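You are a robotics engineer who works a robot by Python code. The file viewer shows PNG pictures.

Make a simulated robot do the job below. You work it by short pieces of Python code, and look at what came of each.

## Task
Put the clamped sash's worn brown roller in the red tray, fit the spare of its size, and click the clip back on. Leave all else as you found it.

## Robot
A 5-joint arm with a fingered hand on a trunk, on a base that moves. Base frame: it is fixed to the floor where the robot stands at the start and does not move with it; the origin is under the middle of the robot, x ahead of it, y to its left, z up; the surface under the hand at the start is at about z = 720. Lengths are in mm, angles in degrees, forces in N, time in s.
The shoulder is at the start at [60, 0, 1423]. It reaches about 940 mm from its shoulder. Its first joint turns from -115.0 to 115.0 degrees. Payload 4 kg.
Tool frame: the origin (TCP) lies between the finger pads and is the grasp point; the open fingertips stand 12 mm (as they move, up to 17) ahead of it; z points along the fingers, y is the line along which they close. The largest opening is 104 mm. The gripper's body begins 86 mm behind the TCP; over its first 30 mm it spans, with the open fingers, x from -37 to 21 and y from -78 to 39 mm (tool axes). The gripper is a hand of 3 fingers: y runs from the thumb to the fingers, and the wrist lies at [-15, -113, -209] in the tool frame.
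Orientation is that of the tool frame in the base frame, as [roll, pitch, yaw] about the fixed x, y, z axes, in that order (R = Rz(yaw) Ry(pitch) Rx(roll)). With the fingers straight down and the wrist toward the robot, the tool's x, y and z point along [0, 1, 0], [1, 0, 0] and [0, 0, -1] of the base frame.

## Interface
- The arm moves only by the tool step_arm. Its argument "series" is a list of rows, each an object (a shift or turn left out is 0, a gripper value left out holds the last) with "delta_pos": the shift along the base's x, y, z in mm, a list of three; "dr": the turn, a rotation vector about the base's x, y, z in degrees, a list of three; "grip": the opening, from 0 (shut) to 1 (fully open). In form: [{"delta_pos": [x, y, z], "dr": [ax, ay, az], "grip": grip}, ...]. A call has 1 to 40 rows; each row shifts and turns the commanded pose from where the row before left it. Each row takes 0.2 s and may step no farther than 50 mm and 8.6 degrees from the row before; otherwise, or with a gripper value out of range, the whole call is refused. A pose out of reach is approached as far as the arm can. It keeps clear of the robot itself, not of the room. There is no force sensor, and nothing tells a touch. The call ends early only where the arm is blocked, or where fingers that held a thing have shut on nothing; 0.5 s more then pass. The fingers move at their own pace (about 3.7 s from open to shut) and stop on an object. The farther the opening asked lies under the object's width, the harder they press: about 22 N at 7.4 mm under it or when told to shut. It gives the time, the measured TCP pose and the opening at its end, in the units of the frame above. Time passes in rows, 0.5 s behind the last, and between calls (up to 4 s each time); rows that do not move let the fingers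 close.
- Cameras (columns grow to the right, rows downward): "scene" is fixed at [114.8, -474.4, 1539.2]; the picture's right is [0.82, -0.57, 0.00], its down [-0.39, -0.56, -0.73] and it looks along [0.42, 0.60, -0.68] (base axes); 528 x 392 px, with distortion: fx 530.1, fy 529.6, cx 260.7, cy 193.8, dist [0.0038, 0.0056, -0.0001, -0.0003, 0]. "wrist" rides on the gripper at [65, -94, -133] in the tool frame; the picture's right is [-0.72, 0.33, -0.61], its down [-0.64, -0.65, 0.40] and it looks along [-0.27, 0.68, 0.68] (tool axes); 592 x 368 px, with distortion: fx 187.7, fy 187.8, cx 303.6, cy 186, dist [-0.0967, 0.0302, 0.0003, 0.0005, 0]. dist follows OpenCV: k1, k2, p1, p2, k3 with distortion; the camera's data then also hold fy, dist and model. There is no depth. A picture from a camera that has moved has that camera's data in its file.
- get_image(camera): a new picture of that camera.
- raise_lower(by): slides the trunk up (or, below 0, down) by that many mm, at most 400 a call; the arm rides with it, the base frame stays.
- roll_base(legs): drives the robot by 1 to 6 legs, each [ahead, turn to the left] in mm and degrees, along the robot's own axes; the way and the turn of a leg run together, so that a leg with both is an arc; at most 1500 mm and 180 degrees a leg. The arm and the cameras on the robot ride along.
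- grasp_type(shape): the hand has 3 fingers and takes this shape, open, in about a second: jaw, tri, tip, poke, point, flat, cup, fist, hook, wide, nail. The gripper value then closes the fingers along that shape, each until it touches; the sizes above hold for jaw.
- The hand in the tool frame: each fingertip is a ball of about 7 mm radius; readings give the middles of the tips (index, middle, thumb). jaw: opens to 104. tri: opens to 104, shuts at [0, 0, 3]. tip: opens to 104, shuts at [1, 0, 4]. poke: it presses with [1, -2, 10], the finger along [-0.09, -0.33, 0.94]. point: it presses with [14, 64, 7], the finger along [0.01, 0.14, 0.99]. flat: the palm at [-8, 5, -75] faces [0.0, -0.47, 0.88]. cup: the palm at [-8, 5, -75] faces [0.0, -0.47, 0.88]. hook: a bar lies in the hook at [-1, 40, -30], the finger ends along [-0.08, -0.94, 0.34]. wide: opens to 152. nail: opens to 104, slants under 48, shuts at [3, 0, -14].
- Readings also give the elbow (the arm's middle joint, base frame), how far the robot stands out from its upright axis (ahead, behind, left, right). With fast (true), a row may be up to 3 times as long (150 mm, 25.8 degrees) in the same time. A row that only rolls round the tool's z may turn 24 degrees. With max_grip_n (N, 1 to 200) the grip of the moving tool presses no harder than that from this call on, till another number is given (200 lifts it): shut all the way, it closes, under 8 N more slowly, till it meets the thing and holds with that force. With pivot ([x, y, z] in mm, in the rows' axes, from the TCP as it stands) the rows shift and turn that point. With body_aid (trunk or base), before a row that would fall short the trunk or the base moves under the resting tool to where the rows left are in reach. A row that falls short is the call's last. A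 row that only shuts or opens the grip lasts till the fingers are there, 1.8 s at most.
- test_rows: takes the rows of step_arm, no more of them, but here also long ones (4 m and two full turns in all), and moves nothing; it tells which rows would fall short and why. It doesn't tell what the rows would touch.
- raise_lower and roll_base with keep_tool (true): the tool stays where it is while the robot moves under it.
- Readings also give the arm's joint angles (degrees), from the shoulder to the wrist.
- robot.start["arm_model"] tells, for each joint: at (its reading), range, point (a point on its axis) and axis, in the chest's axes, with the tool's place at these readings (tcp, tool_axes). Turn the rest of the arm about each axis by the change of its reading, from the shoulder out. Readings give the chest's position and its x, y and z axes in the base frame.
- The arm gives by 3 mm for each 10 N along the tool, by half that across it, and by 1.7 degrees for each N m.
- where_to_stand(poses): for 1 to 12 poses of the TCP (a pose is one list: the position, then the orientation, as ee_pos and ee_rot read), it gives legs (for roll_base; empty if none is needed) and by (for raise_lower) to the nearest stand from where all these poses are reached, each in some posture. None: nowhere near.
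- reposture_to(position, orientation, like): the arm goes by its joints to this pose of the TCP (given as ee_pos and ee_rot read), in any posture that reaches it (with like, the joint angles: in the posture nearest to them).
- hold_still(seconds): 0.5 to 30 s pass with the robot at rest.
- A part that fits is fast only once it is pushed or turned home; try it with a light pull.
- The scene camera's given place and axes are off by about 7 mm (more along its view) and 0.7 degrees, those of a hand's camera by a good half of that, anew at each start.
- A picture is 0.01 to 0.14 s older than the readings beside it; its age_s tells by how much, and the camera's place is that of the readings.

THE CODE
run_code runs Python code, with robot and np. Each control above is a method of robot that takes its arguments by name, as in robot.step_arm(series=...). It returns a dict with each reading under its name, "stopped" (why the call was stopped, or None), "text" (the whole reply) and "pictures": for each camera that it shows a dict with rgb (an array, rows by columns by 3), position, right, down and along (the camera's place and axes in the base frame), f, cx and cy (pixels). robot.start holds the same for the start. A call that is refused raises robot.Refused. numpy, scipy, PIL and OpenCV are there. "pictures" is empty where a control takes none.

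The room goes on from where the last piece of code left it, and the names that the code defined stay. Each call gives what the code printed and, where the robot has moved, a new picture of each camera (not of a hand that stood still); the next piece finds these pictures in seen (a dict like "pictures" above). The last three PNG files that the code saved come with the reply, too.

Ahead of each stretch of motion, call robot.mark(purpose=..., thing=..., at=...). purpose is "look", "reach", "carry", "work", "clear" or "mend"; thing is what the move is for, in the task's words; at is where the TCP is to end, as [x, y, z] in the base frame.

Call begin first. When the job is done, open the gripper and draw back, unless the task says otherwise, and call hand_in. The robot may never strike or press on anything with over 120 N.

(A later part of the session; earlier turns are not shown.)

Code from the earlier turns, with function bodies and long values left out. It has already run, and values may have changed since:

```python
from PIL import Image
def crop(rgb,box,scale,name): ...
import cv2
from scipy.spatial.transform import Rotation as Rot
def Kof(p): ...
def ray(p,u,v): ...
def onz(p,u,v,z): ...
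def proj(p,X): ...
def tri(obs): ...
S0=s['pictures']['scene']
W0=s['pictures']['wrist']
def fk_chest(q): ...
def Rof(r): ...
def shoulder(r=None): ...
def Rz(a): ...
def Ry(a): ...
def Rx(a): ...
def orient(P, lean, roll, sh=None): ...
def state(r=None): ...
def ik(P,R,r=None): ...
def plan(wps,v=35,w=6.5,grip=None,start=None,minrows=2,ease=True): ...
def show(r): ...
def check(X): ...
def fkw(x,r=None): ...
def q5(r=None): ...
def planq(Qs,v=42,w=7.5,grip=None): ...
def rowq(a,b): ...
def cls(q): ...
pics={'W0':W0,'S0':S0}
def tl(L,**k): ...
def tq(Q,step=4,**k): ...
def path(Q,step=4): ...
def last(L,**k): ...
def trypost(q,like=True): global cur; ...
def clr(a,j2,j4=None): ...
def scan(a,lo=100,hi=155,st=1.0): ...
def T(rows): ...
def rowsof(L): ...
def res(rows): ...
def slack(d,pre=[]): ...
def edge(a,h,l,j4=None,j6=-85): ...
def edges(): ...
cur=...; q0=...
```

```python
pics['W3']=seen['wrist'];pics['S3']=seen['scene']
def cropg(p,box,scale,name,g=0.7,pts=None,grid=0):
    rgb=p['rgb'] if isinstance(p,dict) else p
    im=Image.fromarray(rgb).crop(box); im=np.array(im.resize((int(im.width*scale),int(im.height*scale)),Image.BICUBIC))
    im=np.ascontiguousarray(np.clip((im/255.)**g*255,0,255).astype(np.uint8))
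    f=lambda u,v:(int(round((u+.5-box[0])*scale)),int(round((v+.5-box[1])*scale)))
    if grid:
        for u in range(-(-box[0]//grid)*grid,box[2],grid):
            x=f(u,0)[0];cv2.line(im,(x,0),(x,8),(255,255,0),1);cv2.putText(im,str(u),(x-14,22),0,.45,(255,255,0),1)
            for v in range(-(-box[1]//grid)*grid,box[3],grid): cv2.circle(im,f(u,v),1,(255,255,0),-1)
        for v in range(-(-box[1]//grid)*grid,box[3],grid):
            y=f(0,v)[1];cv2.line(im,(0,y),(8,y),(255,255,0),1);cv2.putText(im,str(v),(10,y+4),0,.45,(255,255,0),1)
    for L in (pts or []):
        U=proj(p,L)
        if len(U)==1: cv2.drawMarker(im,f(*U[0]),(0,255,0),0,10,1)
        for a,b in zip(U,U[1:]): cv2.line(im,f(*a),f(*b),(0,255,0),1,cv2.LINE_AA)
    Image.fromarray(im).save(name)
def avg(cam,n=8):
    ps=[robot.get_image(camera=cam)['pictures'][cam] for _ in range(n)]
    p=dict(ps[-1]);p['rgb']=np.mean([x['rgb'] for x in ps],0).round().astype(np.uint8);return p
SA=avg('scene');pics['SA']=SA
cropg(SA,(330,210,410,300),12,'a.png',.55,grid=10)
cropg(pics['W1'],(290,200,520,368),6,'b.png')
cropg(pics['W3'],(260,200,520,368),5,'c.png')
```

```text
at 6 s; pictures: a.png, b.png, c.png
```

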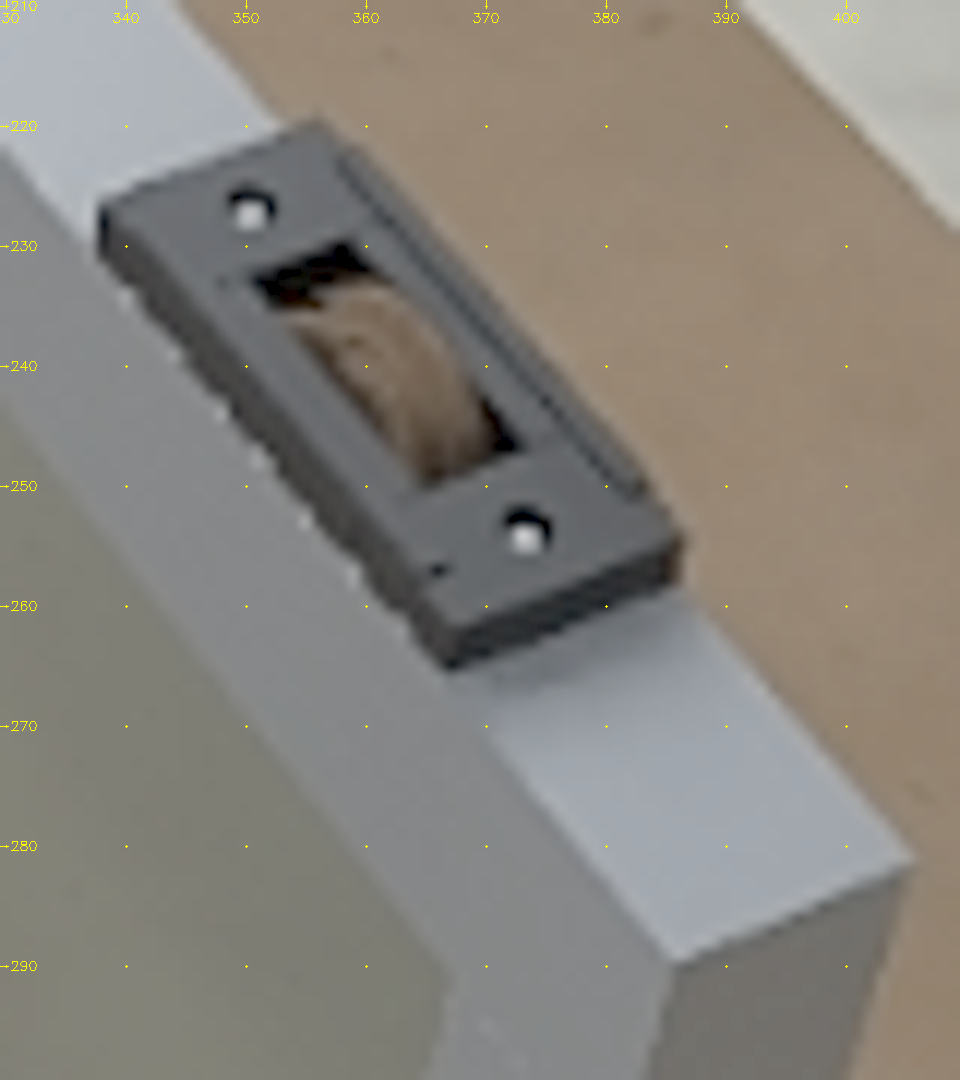

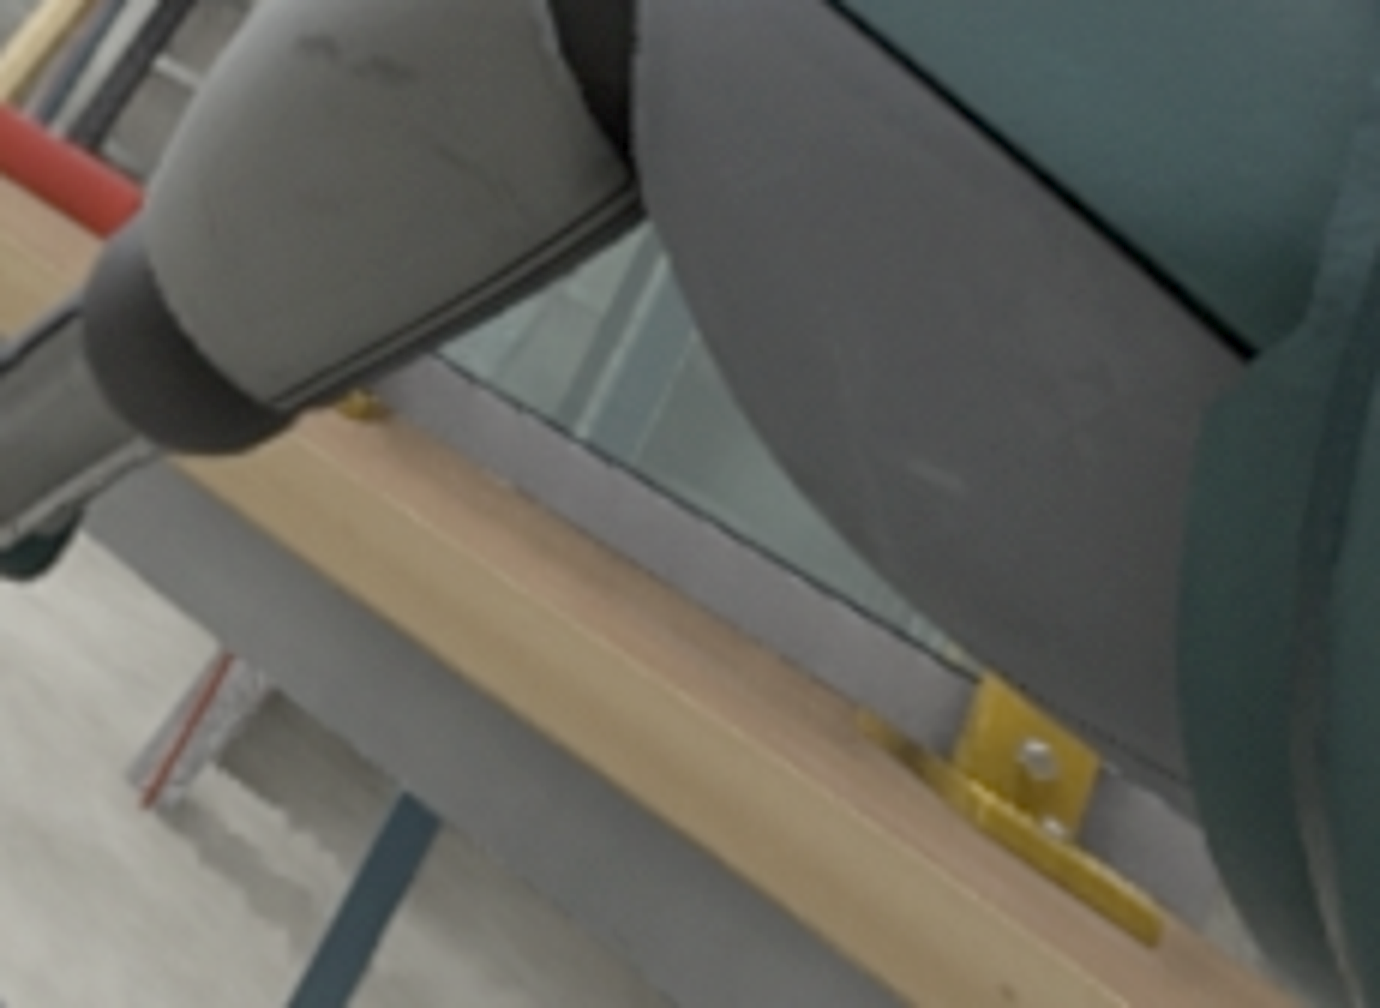

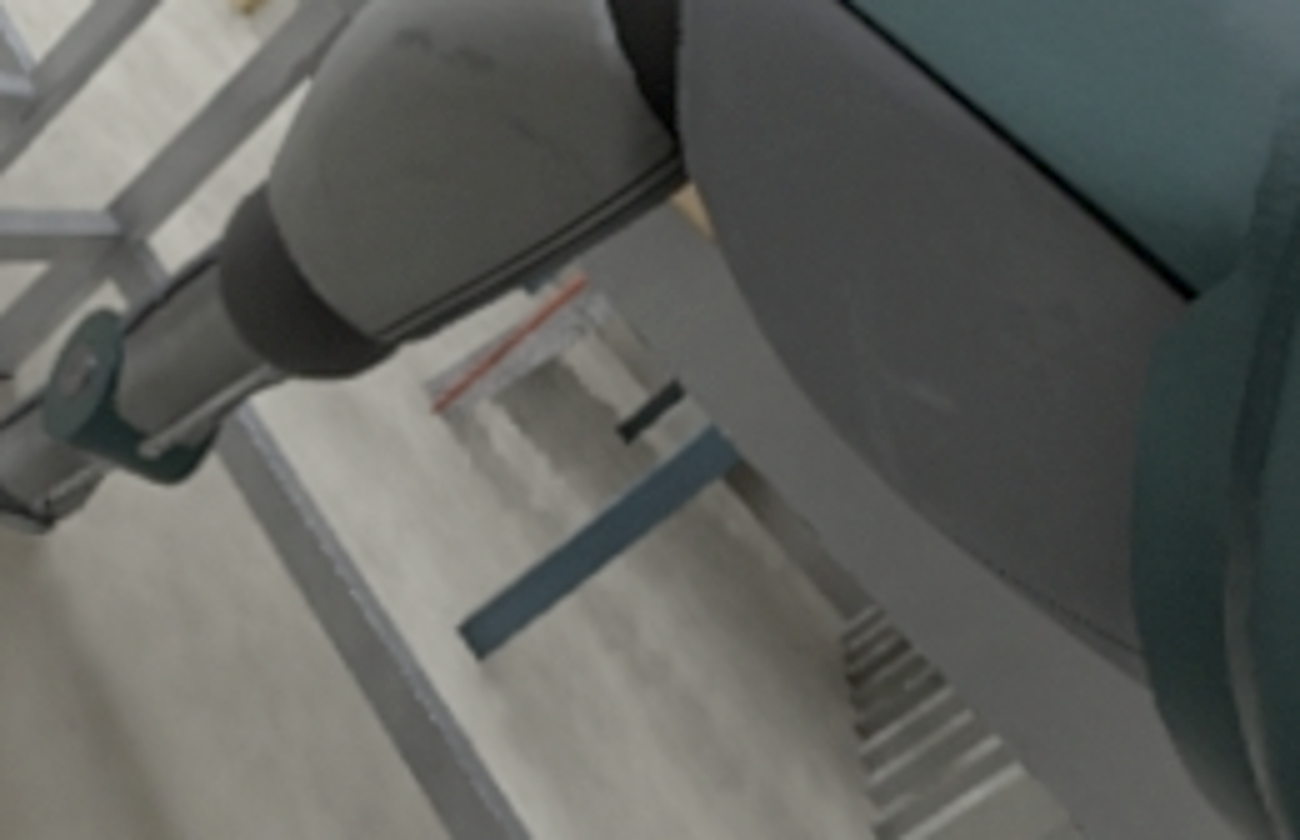

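```python
ZR=983.
e1=onz(SA,386.1,289.9,ZR);e2=onz(SA,405.8,281.2,ZR);f1=onz(SA,247.6,121.6,ZR);f2=onz(SA,263.2,116.4,ZR)
print(e1,e2,f1,f2,np.linalg.norm(e1-e2),np.linalg.norm(f1-f2),np.linalg.norm(f1-e1))
E=(e1+e2)/2;U=((f1+f2)/2-E);U/=np.linalg.norm(U);N=np.array([U[1],-U[0],0]);print(E,U,np.degrees(np.arctan2(U[1],U[0])))
def loc(P): return np.array([(P-E)@N,(P-E)@U,P[2]-ZR])
for h in (7,8,9,10):
    print(h,[loc(onz(SA,*uv,ZR+h)) for uv in ((337.8,226.6),(356,219.3),(386.6,254.3),(367,262.2))])
for h in (1,2,3):
    print(h,[loc(onz(SA,*uv,ZR+h)) for uv in ((337.7,230.4),(385.8,257.9),(366.3,265.7))])
print('window',[loc(onz(SA,*uv,ZR+9)) for uv in ((350,232.8),(358.4,229.3),(373.3,246.8),(364.6,250.4),(350.4,226.7),(373.3,253.6))])
# white and brown roller tops
for uv in ((362,233.6),(366,237.5),(369.5,243)):
    o,d=ray(SA,*uv);t=(4.5-(o-E)@N)/(d@N);print('rim',loc(o+t*d))
print('blue leg',onz(pics['W3'],260+475/5,200+642/5,0))
print('bench legs',onz(pics['W3'],170,288,0),onz(pics['W3'],256,273,0),onz(pics['W3'],163,245,0))
print('other table corner',tri([(S0,77.5,97),(W0,177,93.5)]))
for uv in ((142,12.5),(147.5,20),(153.5,27.5),(159.7,36)): print(onz(S0,*uv,930))
```

```text
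[ 486.08 -223.6   983.  ] [ 517.29 -228.17  983.  ] [547.72 190.53 983.  ] [580.35 187.91 983.  ] 31.544926263253018 32.74089988914589 418.6867290007867
[ 501.69 -225.89  983.  ] [0.15 0.99 0.  ] 81.45784351149
7 [array([-15.23, 118.01,   7.  ]), array([ 16.29, 118.76,   7.  ]), array([16.26, 44.63,  7.  ]), array([-15.56,  44.85,   7.  ])]
8 [array([-15.83, 117.24,   8.  ]), array([ 15.63, 117.99,   8.  ]), array([15.6, 44. ,  8. ]), array([-16.16,  44.22,   8.  ])]
9 [array([-16.43, 116.48,   9.  ]), array([ 14.97, 117.23,   9.  ]), array([14.94, 43.36,  9.  ]), array([-16.76,  43.59,   9.  ])]
10 [array([-17.03, 115.71,  10.  ]), array([ 14.31, 116.46,  10.  ]), array([14.28, 42.73, 10.  ]), array([-17.36,  42.95,  10.  ])]
1 [array([-15.79, 116.28,   1.  ]), array([15.38, 43.64,  1.  ]), array([-16.28,  44.01,   1.  ])]
2 [array([-16.39, 115.52,   2.  ]), array([14.73, 43.01,  2.  ]), array([-16.88,  43.39,   2.  ])]
3 [array([-16.98, 114.77,   3.  ]), array([14.08, 42.39,  3.  ]), array([-17.47,  42.76,   3.  ])]
window [array([-7.51, 98.65,  9.  ]), array([ 6.9 , 99.09,  9.  ]), array([ 6.66, 62.47,  9.  ]), array([-7.76, 62.31,  9.  ]), array([ -0.45, 108.38,   9.  ]), array([-0.47, 52.34,  9.  ])]
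rim [ 4.5  87.38 12.52]
rim [ 4.5  77.92 13.74]
rim [ 4.5  68.96 11.35]
blue leg [1387.34 -204.13    0.  ]
bench legs [388.57 493.96   0.  ] [832.24 433.9    0.  ] [418.72 683.55   0.  ]
other table corner (array([373.42, 656.23, 854.63]), [array([0.3, 0.1]), array([-0.2, -0.3])])
[636.98 834.75 930.  ]
[628.85 784.73 930.  ]
[622.15 736.28 930.  ]
[613.68 684.84 930.  ]
at 6 s; pictures: none, as the robot has not moved
```

```python
q0=q5()
rows,F=planq([[-50,145.3,44,-86,15],[-63,140.5,42,-88,55],[-74,135,38,-83,90]],v=42,w=7.5)
t=res(rows);print(len(rows),t,F[-1])
if t=='OK':
    robot.mark(purpose="reach",thing="clip of the worn brown roller",at=(F[-1][0]+[0,0,54]).tolist())
    cur=robot.step_arm(series=rows);show(cur)
    cur=robot.raise_lower(by=cur['trunk travel left (down, up)'][1]);show(cur);print(cur['trunk travel left (down, up)'],cur['stands out'])
    q0=q5()
```

```text
15 OK (array([-18.32, 518.76, 825.34]), array([[ 0.  ,  0.93, -0.36],
       [ 0.  ,  0.36,  0.93],
       [ 1.  , -0.  ,  0.  ]]))
t 9.5 pos [-17.5, 520.3, 825.2] rot [-97.0, -89.7, 27.8] w 103.6 stopped None q [-73.9, 134.5, 0.0, 38.6, 0.0, -82.9, 90.2] base [-190.5, -0.0, -0.1] chest [-190.1, 0.8, 1424.0] tips [[5.9, 58.6, 2.8], [-10.5, 60.2, 3.7], [0.2, -59.1, 1.9]]
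t 10.2 pos [-17.7, 520.0, 825.1] rot [-122.8, -89.7, 53.6] w 103.6 stopped the arm was blocked (arm near the robot's body); the commanded pose is now the measured one q [-73.9, 134.6, 0.0, 38.5, 0.0, -82.9, 90.1] base [-190.5, -0.0, -0.1] chest [-190.2, 0.5, 1424.0] tips [[5.9, 58.6, 2.8], [-10.5, 60.2, 3.7], [0.2, -59.1, 1.9]]
[-936.0, 54.0] [286.0, 286.0, 555.0, 326.0]
at 10 s; pictures: scene, wrist
```

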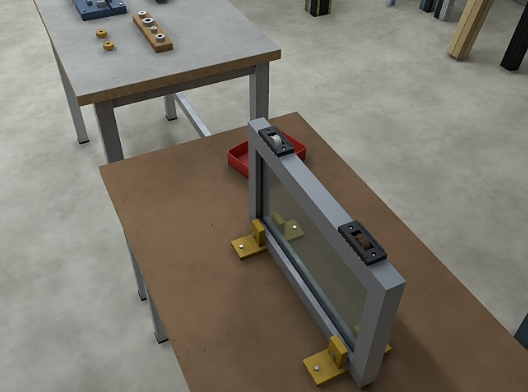

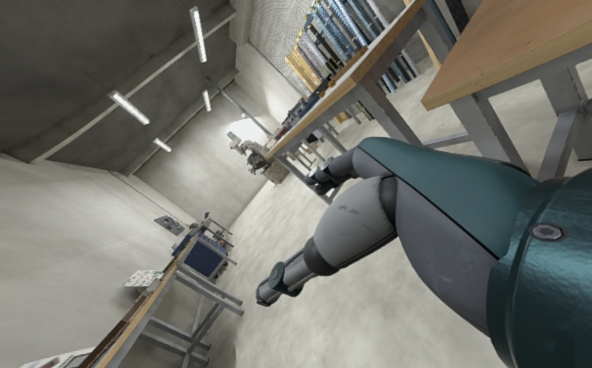

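```python
pics['W4']=seen['wrist']
cur=robot.raise_lower(by=12,keep_tool=True);print(cur['text']);q0=q5()
print(edges())
```

```text
time: 10.7
ee_pos: [-17.6, 520.1, 825.1]
ee_rot: [-122.8, -89.7, 53.6]
gripper_width: 103.6
shape: jaw
fingertips: [[5.9, 58.6, 2.8], [-10.5, 60.2, 3.7], [0.2, -59.1, 1.9]]
joint angles: [-73.9, 134.6, 0.0, 38.6, 0.0, -82.9, 90.1]
elbow: [-69.7, 205.8, 1158.4]
out of reach, approached as far as the arm can: row 1
trunk travel left (down, up): [-936.0, 54.0]
robot x, y, heading: [-190.5, -0.0, -0.1]
stands out: [286.0, 286.0, 555.0, 326.0]
chest position: [-190.2, 0.7, 1424.0]
chest axes: [[1.0, 0.0, 0.0], [0.0, 1.0, -0.0002], [0.0, 0.0002, 1.0]]
(None, None, None, 103.82, 120.23)
at 11 s; pictures: scene, wrist
```

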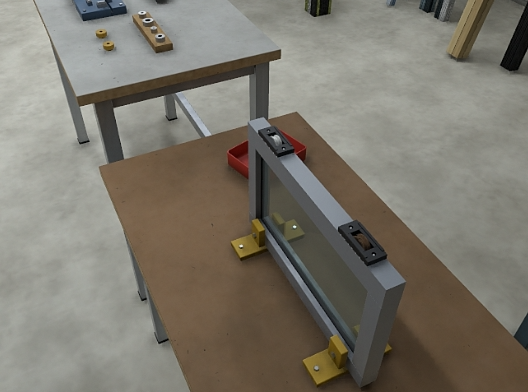

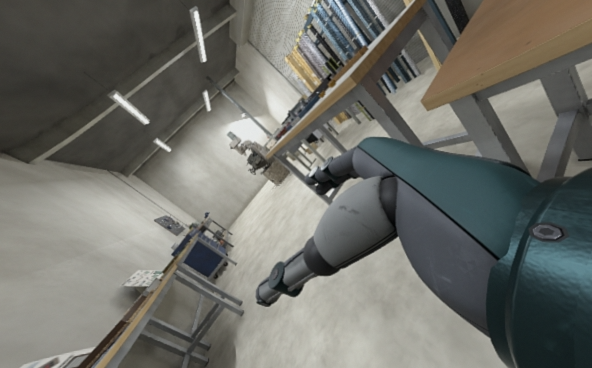

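```python
for d in ([0,1,0,0,0],[0,3,0,0,0],[0,-1,0,0,0],[0,-3,0,0,0],[3,0,0,0,0],[4.5,0,0,0,0],[-4.5,0,0,0,0],[0,0,-4,0,0],[0,0,4,0,0],[0,0,0,8,0]): print(slack(d))
def clr2(a,j2): return cls([a,j2,45,-80,90]) in ('alt','OK ')
A=list(range(-111,-50,4))
print('       ',*['%4d'%a for a in A])
for j2 in (137,136,135,134.5,134,133.5,133,132.5,132,131.5,131,130,128): print('%5.1f  '%j2,*['   o' if clr2(a,j2) else '   #' for a in A])
```

```text
([0, 1, 0, 0, 0], np.float64(14.0), ('1', '14.0'), np.float64(-0.0))
([0, 3, 0, 0, 0], np.float64(41.9), ('1', '42.0'), np.float64(-0.0))
([0, -1, 0, 0, 0], np.float64(14.0), 'OK', None)
([0, -3, 0, 0, 0], np.float64(41.9), ('1', '22.0'), np.float64(0.47))
([3, 0, 0, 0, 0], np.float64(27.8), 'OK', None)
([4.5, 0, 0, 0, 0], np.float64(41.7), 'OK', None)
([-4.5, 0, 0, 0, 0], np.float64(41.7), 'OK', None)
([0, 0, -4, 0, 0], np.float64(32.0), 'OK', None)
([0, 0, 4, 0, 0], np.float64(32.0), 'OK', None)
([0, 0, 0, 8, 0], np.float64(32.9), 'OK', None)
        -111 -107 -103  -99  -95  -91  -87  -83  -79  -75  -71  -67  -63  -59  -55  -51
137.0      #    #    #    #    #    #    #    #    #    #    #    #    #    #    #    #
136.0      #    #    #    #    #    #    #    #    #    #    #    #    #    #    #    #
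135.0      #    #    #    #    #    #    #    #    #    #    #    #    #    #    #    #
134.5      o    o    o    o    o    o    o    o    o    o    o    o    #    #    #    #
134.0      o    o    o    o    o    o    o    o    o    o    o    o    #    #    #    #
133.5      o    o    o    #    #    #    #    #    #    o    o    o    #    #    #    #
133.0      o    o    #    #    #    #    #    #    #    #    o    o    #    #    #    #
132.5      o    #    #    #    #    #    #    #    #    #    #    #    #    #    #    #
132.0      #    #    #    #    #    #    #    #    #    #    #    #    #    #    #    #
131.5      #    #    #    #    #    #    #    #    #    #    #    #    #    #    #    #
131.0      #    #    #    #    #    #    #    #    #    #    #    #    #    #    #    #
130.0      #    #    #    #    #    #    #    #    #    #    #    #    #    #    #    #
128.0      #    #    #    #    #    #    #    #    #    #    #    #    #    #    #    #
at 11 s; pictures: scene, wrist
```

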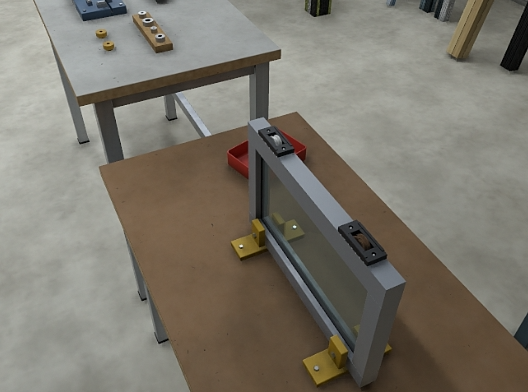

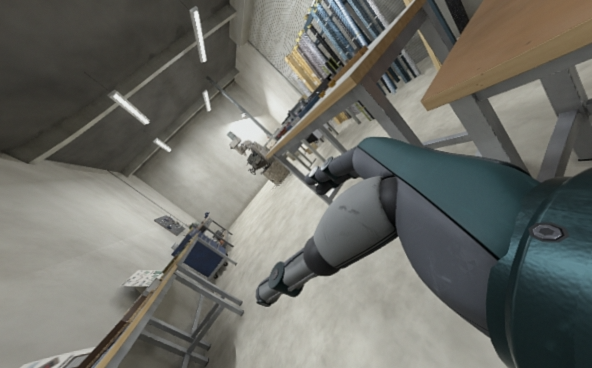

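```python
cur=robot.raise_lower(by=50);print(cur['text']);q0=q5()
```

```text
time: 11.8
ee_pos: [-17.4, 520.8, 856.1]
ee_rot: [-117.3, -89.8, 48.1]
gripper_width: 103.6
shape: jaw
fingertips: [[5.9, 58.6, 2.8], [-10.5, 60.2, 3.7], [0.2, -59.1, 1.9]]
joint angles: [-73.9, 133.3, 0.0, 40.8, 0.0, -83.9, 90.1]
elbow: [-68.6, 216.5, 1194.2]
trunk travel left (down, up): [-965.0, 25.0]
robot x, y, heading: [-190.5, -0.0, -0.1]
stands out: [286.0, 286.0, 555.0, 326.0]
chest position: [-190.5, 1.0, 1452.2]
chest axes: [[1.0, 0.0, -0.0002], [0.0, 1.0, -0.0008], [0.0002, 0.0008, 1.0]]
stopped: the arm was blocked (arm near the robot's body); the commanded pose is now the measured one
at 12 s; pictures: scene, wrist
```

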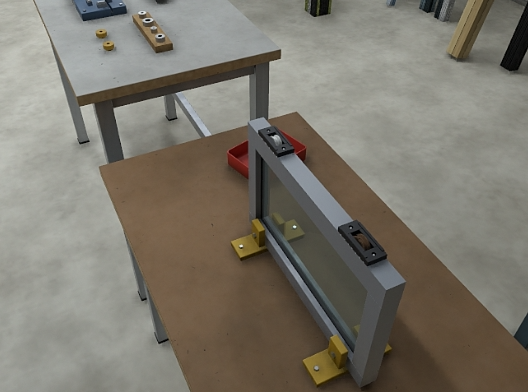

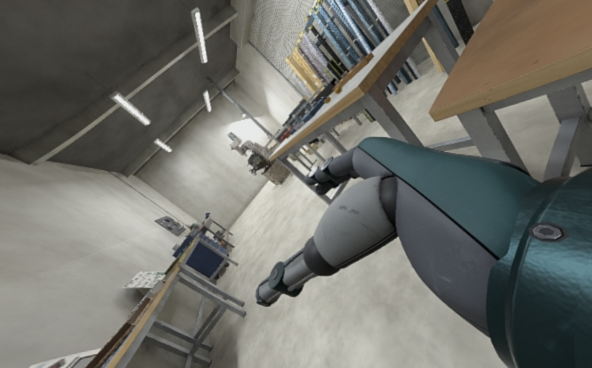

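```python
for d in ([0,1,0,0,0],[0,3,0,0,0],[0,-1,0,0,0],[0,-3,0,0,0],[4.5,0,0,0,0],[-4.5,0,0,0,0],[0,0,-4,0,0],[0,0,4,0,0],[0,0,0,8,0]): print(slack(d))
print('       ',*['%4d'%a for a in A])
for j2 in (140,135,134,133.5,133,132.5,132,131,128,120,112,104): print('%5.1f  '%j2,*['   o' if clr2(a,j2) else '   #' for a in A])
print(tq([[-70,95,100,-90,90]]))
```

```text
([0, 1, 0, 0, 0], np.float64(13.9), ('1', '3.0'), np.float64(0.78))
([0, 3, 0, 0, 0], np.float64(41.7), ('1', '31.0'), np.float64(0.26))
([0, -1, 0, 0, 0], np.float64(13.9), ('1', '10.0'), np.float64(0.28))
([0, -3, 0, 0, 0], np.float64(41.7), ('1', '39.0'), np.float64(0.07))
([4.5, 0, 0, 0, 0], np.float64(41.7), 'OK', None)
([-4.5, 0, 0, 0, 0], np.float64(41.7), ('1', '22.0'), np.float64(0.47))
([0, 0, -4, 0, 0], np.float64(31.8), 'OK', None)
([0, 0, 4, 0, 0], np.float64(31.8), 'OK', None)
([0, 0, 0, 8, 0], np.float64(32.9), 'OK', None)
        -111 -107 -103  -99  -95  -91  -87  -83  -79  -75  -71  -67  -63  -59  -55  -51
140.0      #    #    #    #    #    #    #    #    #    #    #    #    #    #    #    #
135.0      #    #    #    #    #    #    #    #    #    #    #    #    #    #    #    #
134.0      o    o    o    o    o    o    o    o    o    o    o    o    #    #    #    #
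133.5      o    o    o    #    #    #    #    #    o    o    o    o    #    #    #    #
133.0      o    o    #    #    #    #    #    #    #    #    o    o    #    #    #    #
132.5      o    #    #    #    #    #    #    #    #    #    #    #    #    #    #    #
132.0      #    #    #    #    #    #    #    #    #    #    #    #    #    #    #    #
131.0      #    #    #    #    #    #    #    #    #    #    #    #    #    #    #    #
128.0      #    #    #    #    #    #    #    #    #    #    #    #    #    #    #    #
120.0      #    #    #    #    #    #    #    #    #    #    #    #    #    #    #    #
112.0      #    #    #    #    #    #    #    #    #    #    #    #    #    #    #    #
104.0      #    #    #    #    #    #    #    #    #    #    #    #    #    #    o    o
(array([-73.51, 129.47,  46.72, -84.51,  90.09]), "the arm would meet the robot's body", ' short by 9.0 mm and 2.0 degrees', ' row 1, 2, 3, 4, 5, 6, 7, 8, 9, 10 ', 10)
at 12 s; pictures: scene, wrist
```

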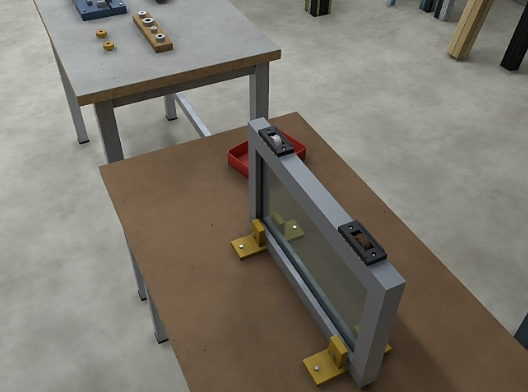

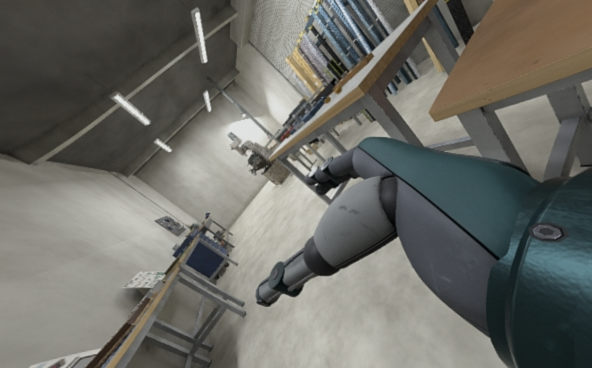

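```python
print(fkw(q0)[0],cur['ee_pos'])
J=np.arange(131.5,136.1,.25)
print('    ',*['%5.1f'%j for j in J])
for j4 in (2.5,4,6,9,12,16,20,25,30):
    print('%4.1f'%j4,*['  '+cls([-70.5,j2,j4,90-j2-j4,90]) for j2 in J])
for j4 in (34,30,26,22,18,14):
    print(j4,tq([[-70.5,133.8,38,-81.8,90],[-70.5,133.9,j4,90-133.9-j4,90]],step=1))
```

```text
[-17.48 519.77 857.36] [-17.4, 520.8, 856.1]
     131.5 131.8 132.0 132.2 132.5 132.8 133.0 133.2 133.5 133.8 134.0 134.2 134.5 134.8 135.0 135.2 135.5 135.8 136.0
 2.5   trk   trk   trk   trk   trk   alt   alt   alt   alt   alt   alt   alt   trk   trk   trk   trk   trk   trk   trk
 4.0   trk   trk   trk   trk   trk   alt   alt   alt   alt   alt   alt   trk   trk   trk   trk   trk   trk   trk   trk
 6.0   trk   trk   trk   trk   alt   alt   alt   alt   alt   alt   alt   trk   trk   trk   trk   trk   trk   trk   trk
 9.0   trk   trk   trk   alt   trk   trk   trk   trk   trk   trk   trk   trk   trk   trk   trk   trk   trk   alt   alt
12.0   trk   trk   trk   trk   trk   trk   alt   alt   alt   alt   alt   alt   alt   alt   alt   alt   alt   alt   trk
16.0   trk   trk   trk   alt   alt   alt   alt   alt   alt   alt   alt   alt   alt   trk   trk   trk   trk   trk   trk
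20.0   trk   trk   trk   trk   alt   alt   alt   alt   alt   alt   alt   trk   trk   trk   trk   trk   trk   trk   trk
25.0   trk   trk   trk   trk   alt   alt   alt   alt   alt   alt   alt   trk   trk   trk   trk   trk   trk   trk   trk
30.0   trk   trk   trk   trk   trk   alt   alt   alt   alt   alt   OK    OK    trk   trk   trk   trk   trk   trk   trk
34 OK
30 OK
26 OK
22 (array([-70.5, 133.9,  22. , -65.9,  90. ]), "the arm would meet the robot's body", ' short by 11.0 mm and 0.0 degrees', ' row 11 ', 11)
18 OK
14 OK
at 12 s; pictures: scene, wrist
```

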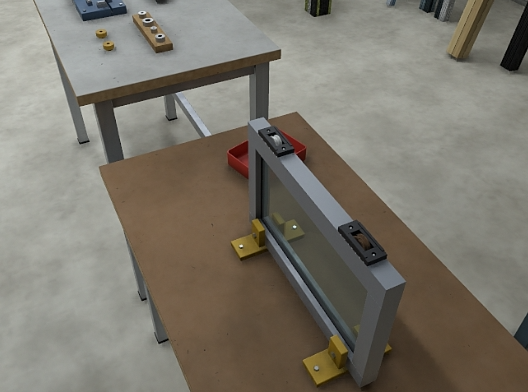

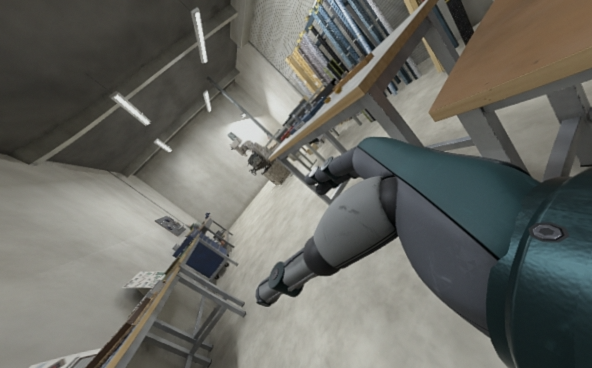

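```python
r=rowq(q0,q0+[3.4,0,0,0,0]);rr=[dict(delta_pos=(np.array(r['delta_pos'])/2).tolist(),dr=(np.array(r['dr'])/2).tolist())]*2
rr=[rowq(q0,q0+[1.7,0,0,0,0]),rowq(q0+[1.7,0,0,0,0],q0+[3.4,0,0,0,0])]
print(res(rr))
robot.mark(purpose="reach",thing="clip of the worn brown roller",at=[85,695,1000])
cur=robot.step_arm(series=rr);show(cur)
cur=robot.raise_lower(by=24);show(cur);print(cur['trunk travel left (down, up)']);q0=q5()
print('    ',*['%5.1f'%j for j in J])
for j4 in (3,40):
    print('%4.1f'%j4,*['  '+cls([-70.5,j2,j4,90-j2-j4,90]) for j2 in J])
```

```text
OK
t 12.6 pos [12.6, 511.7, 857.0] rot [-146.6, -89.7, 74.2] w 103.6 stopped None q [-70.6, 133.0, 0.0, 41.3, 0.0, -84.0, 90.1] base [-190.5, -0.0, -0.1] chest [-190.0, -0.1, 1452.3] tips [[5.9, 58.6, 2.8], [-10.5, 60.2, 3.7], [0.2, -59.1, 1.9]]
t 13.2 pos [13.0, 511.6, 857.1] rot [-146.6, -89.7, 74.2] w 103.6 stopped the arm was blocked (arm near the robot's body); the commanded pose is now the measured one q [-70.6, 133.1, 0.0, 41.3, 0.0, -84.0, 90.1] base [-190.5, -0.0, -0.1] chest [-190.2, -0.2, 1452.3] tips [[5.9, 58.6, 2.8], [-10.5, 60.2, 3.7], [0.2, -59.1, 1.9]]
[-965.0, 25.0]
     131.5 131.8 132.0 132.2 132.5 132.8 133.0 133.2 133.5 133.8 134.0 134.2 134.5 134.8 135.0 135.2 135.5 135.8 136.0
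 3.0   trk   trk   trk   trk   trk   trk   alt   alt   alt   alt   alt   trk   trk   trk   trk   trk   trk   trk   trk
40.0   trk   trk   trk   trk   trk   OK    OK    OK    OK    OK    OK    OK    trk   trk   trk   trk   trk   trk   trk
at 13 s; pictures: scene, wrist
```

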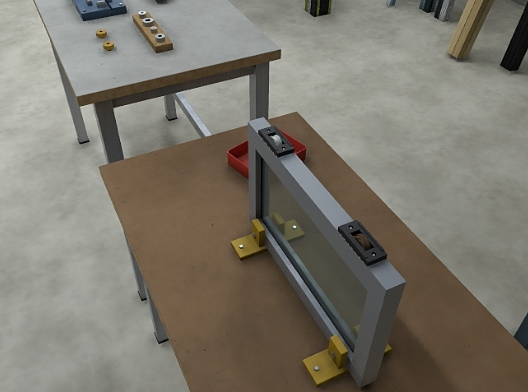

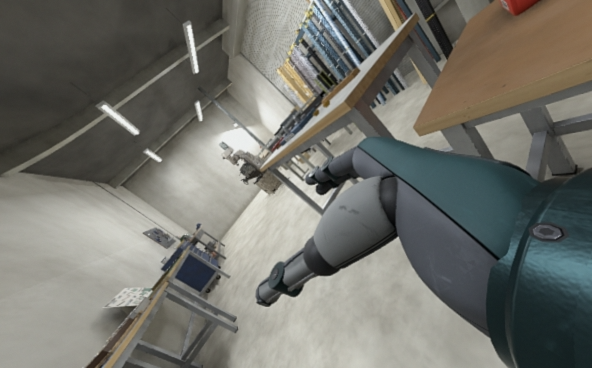

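```python
robot.mark(purpose="reach",thing="clip of the worn brown roller",at=[190,-400,857])
cur=robot.roll_base(legs=[[0,-115]]);show(cur);q0=q5()
```

```text
t 18.3 pos [184.2, -402.5, 856.2] rot [-139.3, -89.7, -48.6] w 103.6 stopped None q [-70.6, 133.1, 0.0, 41.1, 0.0, -83.9, 90.0] base [-189.3, 1.0, -115.4] chest [-189.8, -0.6, 1452.3] tips [[5.9, 58.6, 2.8], [-10.5, 60.2, 3.7], [0.2, -59.1, 1.9]]
at 18 s; pictures: scene, wrist
```

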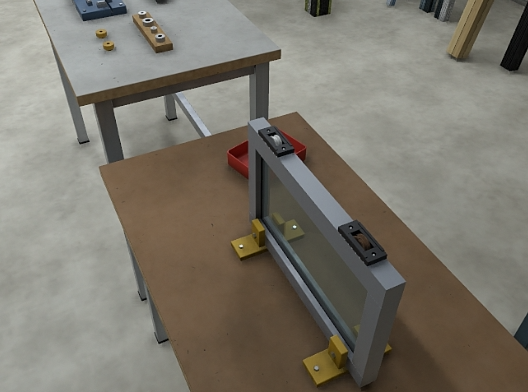

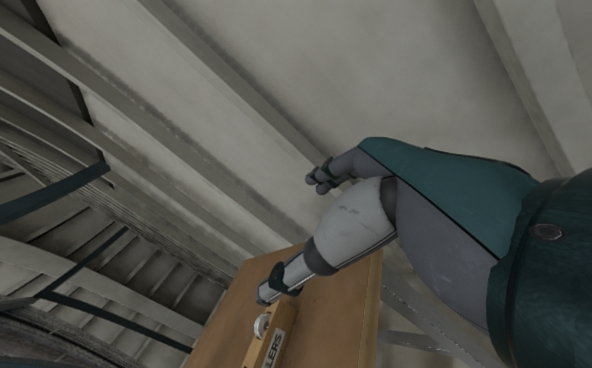

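```python
W5=pics['W5']=avg('wrist')
cropg(W5,(210,270,330,368),10,'a.png',.7,grid=10)
print(onz(W5,261,325,762),onz(W5,274,301,750),onz(W5,243,366,750),onz(W5,297,307,720),onz(W5,278,366,720))
print('table',onz(W5,244,261,720),onz(W5,379,260,720),onz(W5,362,366,720),onz(W5,182,366,720),onz(W5,303,243,720))
```

```text
[ 368.   -359.78  762.  ] [ 374.96 -401.91  750.  ] [ 400.42 -310.93  750.  ] [ 347.27 -402.23  720.  ] [ 357.2  -322.68  720.  ]
table [ 737.22 -596.41  720.  ] [ 190.54 -446.65  720.  ] [ 216.32 -333.28  720.  ] [ 795.13 -285.49  720.  ] [ 385.39 -549.05  720.  ]
at 18 s; pictures: a.png
```

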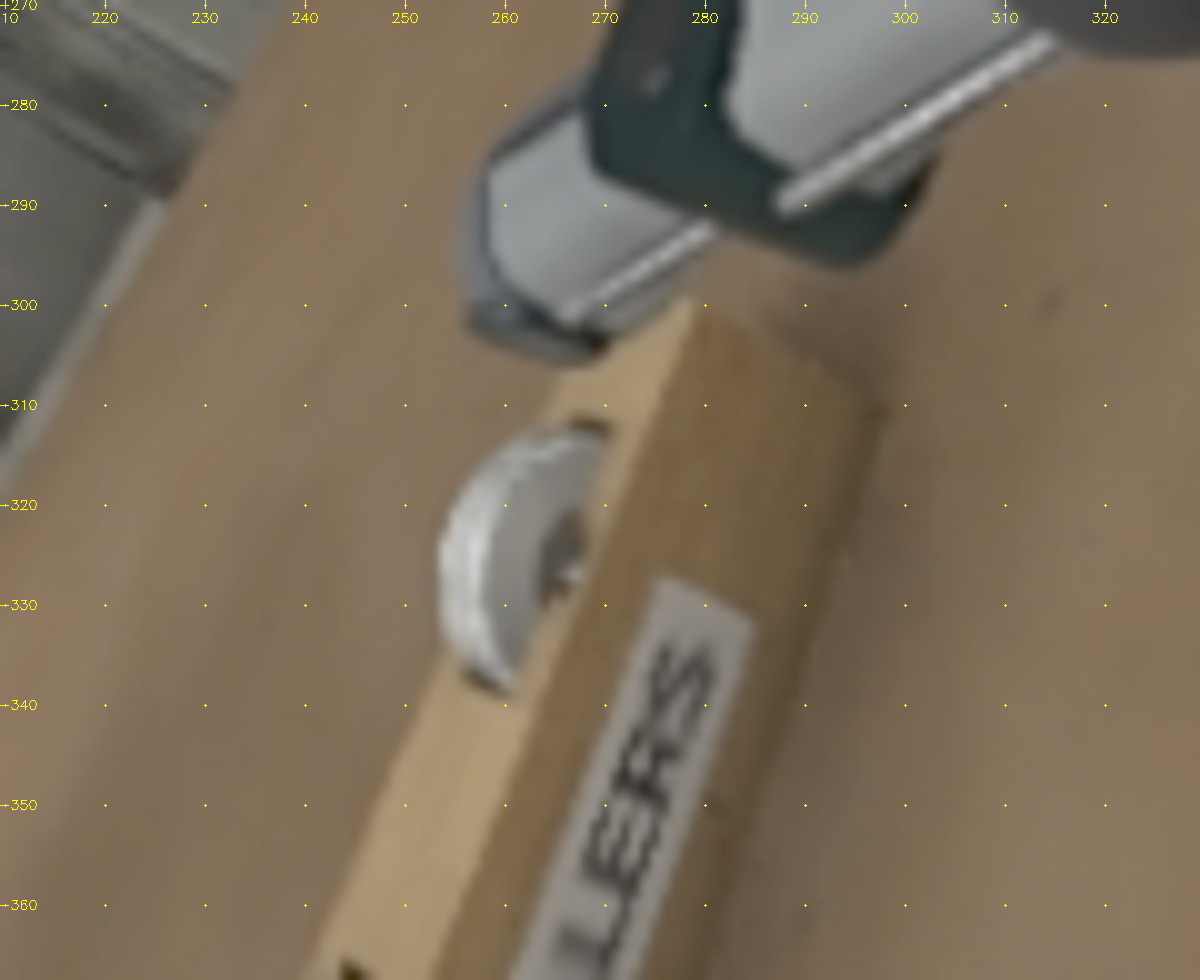

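```python
def rpy(R):
    import warnings
    with warnings.catch_warnings():
        warnings.simplefilter('ignore');return Rot.from_matrix(R).as_euler('xyz',degrees=True).tolist()
print(fkw(q0)[0],cur['ee_pos'])
def post(q,purpose,thing):
    global cur,q0
    P,R=fkw(q)
    try:
        robot.mark(purpose=purpose,thing=thing,at=P.tolist())
        cur=robot.reposture_to(position=P.tolist(),orientation=rpy(R),like=[q[0],q[1],0,q[2],0,q[3],q[4]]);show(cur);q0=q5();print('asked',P,q);return True
    except robot.Refused as e: print(q,P,'refused',e);return False
robot.mark(purpose="reach",thing="clip of the worn brown roller",at=[310,-530,1010])
cur=robot.grasp_type(shape='tip');show(cur)
pics['W6']=avg('wrist')
for j2 in (133.6,133.3,133.9):
    if post([-70.5,j2,3.5,82-j2-3.5,90],"reach","clip of the worn brown roller"): break
print(cur['text'])
```

```text
[ 185.5  -403.74  857.98] [184.2, -402.5, 856.2]
t 19.2 pos [184.5, -402.3, 856.3] rot [-139.3, -89.7, -48.6] w 103.5 stopped None q [-70.6, 133.1, 0.0, 41.1, 0.0, -83.9, 90.0] base [-189.3, 1.0, -115.4] chest [-189.8, -0.6, 1452.3] tips [[1.6, 58.6, 3.4], [-8.1, -3.1, -42.0], [0.2, -59.1, 1.9]]
[-70.5, 133.6, 3.5, -55.099999999999994, 90] [ 319.34 -537.37 1004.6 ] refused it found no way there; nothing moved
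[-70.5, 133.3, 3.5, -54.80000000000001, 90] [ 321.18 -539.19 1007.17] refused it found no way there; nothing moved
[-70.5, 133.9, 3.5, -55.400000000000006, 90] [ 317.5  -535.53 1002.05] refused it found no way there; nothing moved
time: 19.2
ee_pos: [184.5, -402.3, 856.3]
ee_rot: [-139.3, -89.7, -48.6]
gripper_width: 103.5
shape: tip
fingertips: [[1.6, 58.6, 3.4], [-8.1, -3.1, -42.0], [0.2, -59.1, 1.9]]
joint angles: [-70.6, 133.1, 0.0, 41.1, 0.0, -83.9, 90.0]
elbow: [-57.5, -210.6, 1193.3]
trunk travel left (down, up): [-965.0, 25.0]
robot x, y, heading: [-189.3, 1.0, -115.4]
stands out: [286.0, 286.0, 540.0, 326.0]
chest position: [-189.8, -0.6, 1452.3]
chest axes: [[-0.4284, -0.9036, 0.0], [0.9036, -0.4284, -0.0002], [0.0002, -0.0001, 1.0]]
at 19 s; pictures: scene, wrist
```

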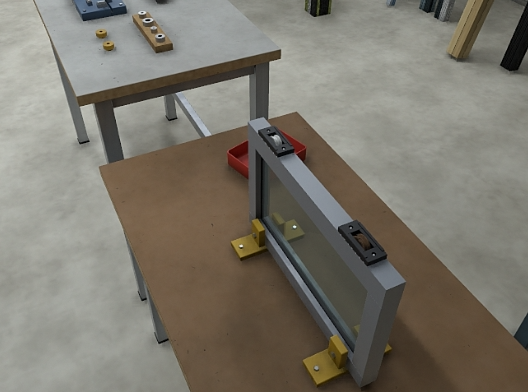

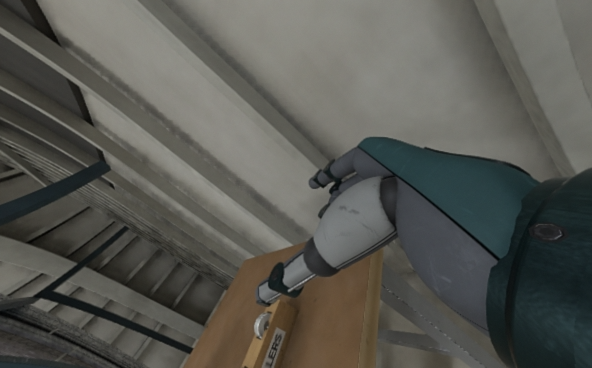

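```python
import io,contextlib
ok=False
for j4 in (3.5,6):
    for j2 in np.arange(137,130,-.3):
        b=io.StringIO()
        with contextlib.redirect_stdout(b): ok=post([-70.5,j2,j4,82-j2-j4,90],"reach","clip of the worn brown roller")
        if ok: print(b.getvalue());break
        else: print(j4,round(j2,1),b.getvalue().split('refused')[1].strip()[:30],end=' | ')
    if ok: break
```

```text
3.5 137.0 it found no way there; nothing | 3.5 136.7 it found no way there; nothing | 3.5 136.4 it found no way there; nothing | 3.5 136.1 it found no way there; nothing | 3.5 135.8 it found no way there; nothing | 3.5 135.5 it found no way there; nothing | 3.5 135.2 it found no way there; nothing | 3.5 134.9 it found no way there; nothing | 3.5 134.6 it found no way there; nothing | 3.5 134.3 it found no way there; nothing | 3.5 134.0 it found no way there; nothing | 3.5 133.7 it found no way there; nothing | 3.5 133.4 it found no way there; nothing | 3.5 133.1 it found no way there; nothing | 3.5 132.8 it found no way there; nothing | 3.5 132.5 it found no way there; nothing | 3.5 132.2 it found no way there; nothing | 3.5 131.9 it found no way there; nothing | 3.5 131.6 it found no way there; nothing | 3.5 131.3 it found no way there; nothing | 3.5 131.0 it found no way there; nothing | 3.5 130.7 it found no way there; nothing | 3.5 130.4 it found no way there; nothing | 3.5 130.1 it found no way there; nothing | 6 137.0 it found no way there; nothing | 6 136.7 it found no way there; nothing | 6 136.4 it found no way there; nothing | 6 136.1 it found no way there; nothing | 6 135.8 it found no way there; nothing | 6 135.5 it found no way there; nothing | 6 135.2 it found no way there; nothing | 6 134.9 it found no way there; nothing | 6 134.6 it found no way there; nothing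 | 6 134.3 it found no way there; nothing | 6 134.0 it found no way there; nothing | 6 133.7 it found no way there; nothing | 6 133.4 it found no way there; nothing | 6 133.1 it found no way there; nothing | 6 132.8 it found no way there; nothing | 6 132.5 it found no way there; nothing | 6 132.2 it found no way there; nothing | 6 131.9 it found no way there; nothing | 6 131.6 it found no way there; nothing | 6 131.3 it found no way there; nothing | 6 131.0 it found no way there; nothing | 6 130.7 it found no way there; nothing | 6 130.4 it found no way there; nothing | 6 130.1 it found no way there; nothing |
at 19 s; pictures: scene, wrist
```

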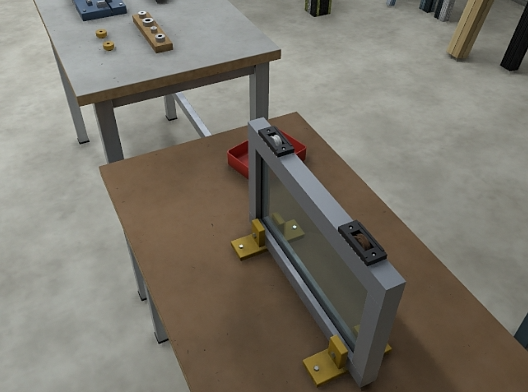

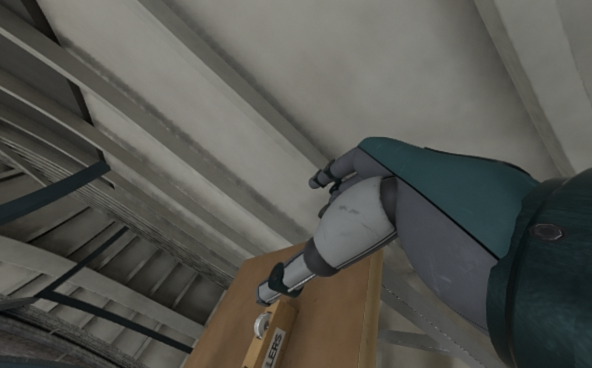

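```python
try: robot.reposture_to(position=[1500,0,1000],orientation=[180,0,90])
except robot.Refused as e: print('far:',e)
ok=False
for j4 in (10,14,18,24,30):
    msgs=set()
    for j2 in np.arange(136,131,-.35):
        b=io.StringIO()
        with contextlib.redirect_stdout(b): ok=post([-70.5,j2,j4,82-j2-j4,90],"reach","clip of the worn brown roller")
        if ok: print(b.getvalue());break
        msgs.add(b.getvalue().split('refused')[1].strip())
    print(j4,msgs)
    if ok: break
```

```text
far: it found no way there; nothing moved
t 20.4 pos [235.7, -452.8, 896.8] rot [34.0, -86.1, 138.2] w 103.7 stopped the arm was blocked (arm near the robot's body); the commanded pose is now the measured one q [-70.6, 133.9, 0.0, 27.3, 0.0, -75.0, 90.1] base [-189.3, 1.0, -115.4] chest [-190.4, -0.3, 1452.4] tips [[-0.4, 57.6, 2.2], [-9.2, -3.5, -47.0], [0.2, -59.1, 1.9]]
asked [ 283.46 -501.66  956.85] [-70.5, np.float64(136.0), 10, np.float64(-64.0), 90]

10 set()
at 20 s; pictures: scene, wrist
```

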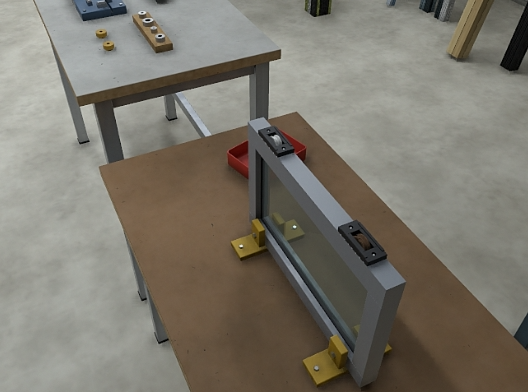

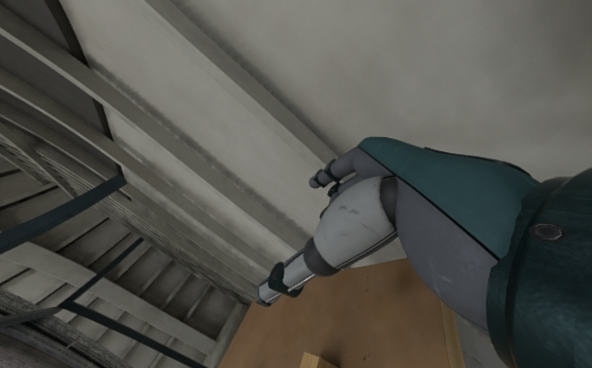

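```python
print(cur['text'])
for d in ([0,1,0,0,0],[0,3,0,0,0],[0,-1,0,0,0],[0,-3,0,0,0],[3,0,0,0,0],[-3,0,0,0,0],[0,0,-4,4,0],[0,0,-8,8,0],[0,0,-12,12,0],[0,0,4,0,0],[0,0,0,-8,0]): print(slack(d))
for j4 in (22,18,15,13):
  for j2 in (133,133.5,134):
    L=path([[-70.6,j2,j4,86-j2-j4,90]]);print(j4,j2,last(L))
print('    ',*['%5.1f'%j for j in J])
for j4 in (20,27,40):
    print('%4.1f'%j4,*['  '+cls([-70.5,j2,j4,90-j2-j4,90]) for j2 in J])
```

```text
time: 20.4
ee_pos: [235.7, -452.8, 896.8]
ee_rot: [34.0, -86.1, 138.2]
gripper_width: 103.7
shape: tip
fingertips: [[-0.4, 57.6, 2.2], [-9.2, -3.5, -47.0], [0.2, -59.1, 1.9]]
joint angles: [-70.6, 133.9, 0.0, 27.3, 0.0, -75.0, 90.1]
elbow: [-62.1, -207.0, 1190.2]
trunk travel left (down, up): [-965.0, 25.0]
robot x, y, heading: [-189.3, 1.0, -115.4]
stands out: [294.0, 286.0, 607.0, 326.0]
chest position: [-190.4, -0.3, 1452.4]
chest axes: [[-0.4285, -0.9036, 0.0], [0.9036, -0.4285, 0.0003], [-0.0002, 0.0001, 1.0]]
stopped: the arm was blocked (arm near the robot's body); the commanded pose is now the measured one
([0, 1, 0, 0, 0], np.float64(14.3), ('1', '14.0'), np.float64(0.02))
([0, 3, 0, 0, 0], np.float64(42.9), ('1', '43.0'), np.float64(-0.0))
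([0, -1, 0, 0, 0], np.float64(14.3), 'OK', None)
([0, -3, 0, 0, 0], np.float64(42.9), ('1', '31.0'), np.float64(0.28))
([3, 0, 0, 0, 0], np.float64(31.6), 'OK', None)
([-3, 0, 0, 0, 0], np.float64(31.6), 'OK', None)
([0, 0, -4, 4, 0], np.float64(24.9), 'OK', None)
([0, 0, -8, 8, 0], np.float64(49.8), ('1', '16.0'), np.float64(0.68))
([0, 0, -12, 12, 0], np.float64(74.6), ('1', '57.0'), np.float64(0.24))
([0, 0, 4, 0, 0], np.float64(33.7), 'OK', None)
([0, 0, 0, -8, 0], np.float64(32.9), 'OK', None)
22 133 ((22, 0.1), (' row 2 ', 2, 'the arm would meet the', '12.0', '0.0', 'alt'))
22 133.5 ((38, 0.2), 'OK')
22 134 ((32, 0.2), 'OK')
18 133 ((35, 0.1), (' row 2 ', 2, 'the arm would meet the', '30.0', '0.0', ''))
18 133.5 ((32, 0.1), (' row 2 ', 2, 'the arm would meet the', '17.0', '0.0', 'alt'))
18 134 ((28, 0.1), 'OK')
15 133 ((44, 0.1), (' row 1, 2 ', 2, 'the arm would meet the', '12.0', '0.0', ''))
15 133.5 ((41, 0.1), (' row 2 ', 2, 'the arm would meet the', '34.0', '0.0', 'alt'))
15 134 ((38, 0.1), (' row 2 ', 2, 'the arm would meet the', '25.0', '0.0', 'alt'))
13 133 ((33, 0.1), (' row 2, 3 ', 3, 'the arm would meet the', '26.0', '0.0', ''))
13 133.5 ((31, 0.1), (' row 2, 3 ', 3, 'the arm would meet the', '14.0', '0.0', ''))
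13 134 ((44, 0.1), (' row 2 ', 2, 'the arm would meet the', '37.0', '0.0', ''))
     131.5 131.8 132.0 132.2 132.5 132.8 133.0 133.2 133.5 133.8 134.0 134.2 134.5 134.8 135.0 135.2 135.5 135.8 136.0
20.0   trk   trk   trk   trk   trk   trk   trk   alt   alt   alt   OK    OK    OK    OK    trk   trk   trk   trk   trk
27.0   trk   trk   trk   trk   trk   trk   OK    OK    OK    OK    OK    trk   trk   trk   trk   trk   trk   trk   trk
40.0   trk   trk   trk   trk   trk   alt   alt   alt   alt   OK    trk   trk   trk   trk   trk   trk   trk   trk   trk
at 20 s; pictures: scene, wrist
```

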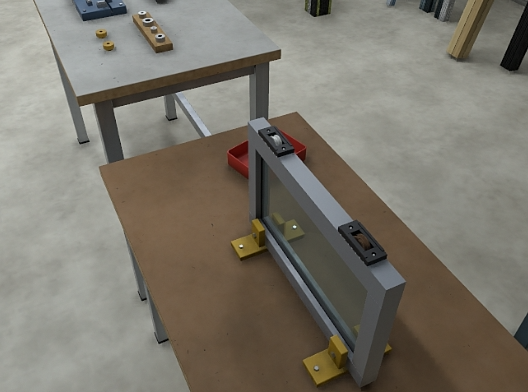

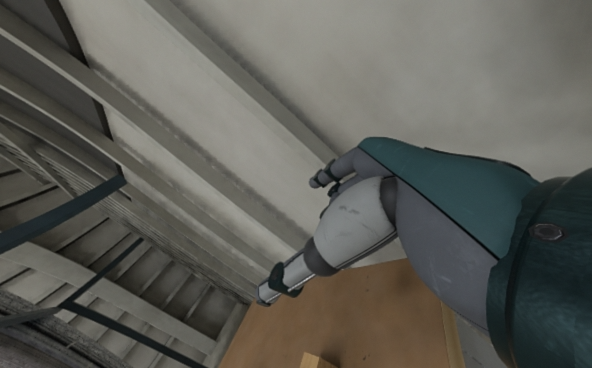

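```python
robot.mark(purpose="reach",thing="clip of the worn brown roller",at=[236,-453,921])
cur=robot.raise_lower(by=24);show(cur);print(cur['trunk travel left (down, up)']);q0=q5()
for d in ([0,2,0,0,0],[0,-2,0,0,0]): print(slack(d))
print(tq([[-60,95,100,-90,90]]))
```

```text
t 21.4 pos [236.1, -453.2, 920.8] rot [34.9, -86.2, 137.4] w 103.7 stopped None q [-70.6, 133.8, 0.0, 27.6, 0.0, -75.2, 90.1] base [-189.3, 1.0, -115.4] chest [-190.6, -0.2, 1475.8] tips [[-0.4, 57.6, 2.2], [-9.2, -3.5, -47.0], [0.2, -59.1, 1.9]]
[-989.0, 1.0]
([0, 2, 0, 0, 0], np.float64(28.6), ('1', '26.0'), np.float64(0.09))
([0, -2, 0, 0, 0], np.float64(28.6), ('1', '16.0'), np.float64(0.44))
(array([-69.54, 129.92,  34.84, -76.68,  90.09]), "the arm would meet the robot's body", ' short by 10.0 mm and 2.0 degrees', ' row 1, 2, 3, 4, 5, 6, 7, 8, 9, 10 ', 10)
at 21 s; pictures: scene, wrist
```

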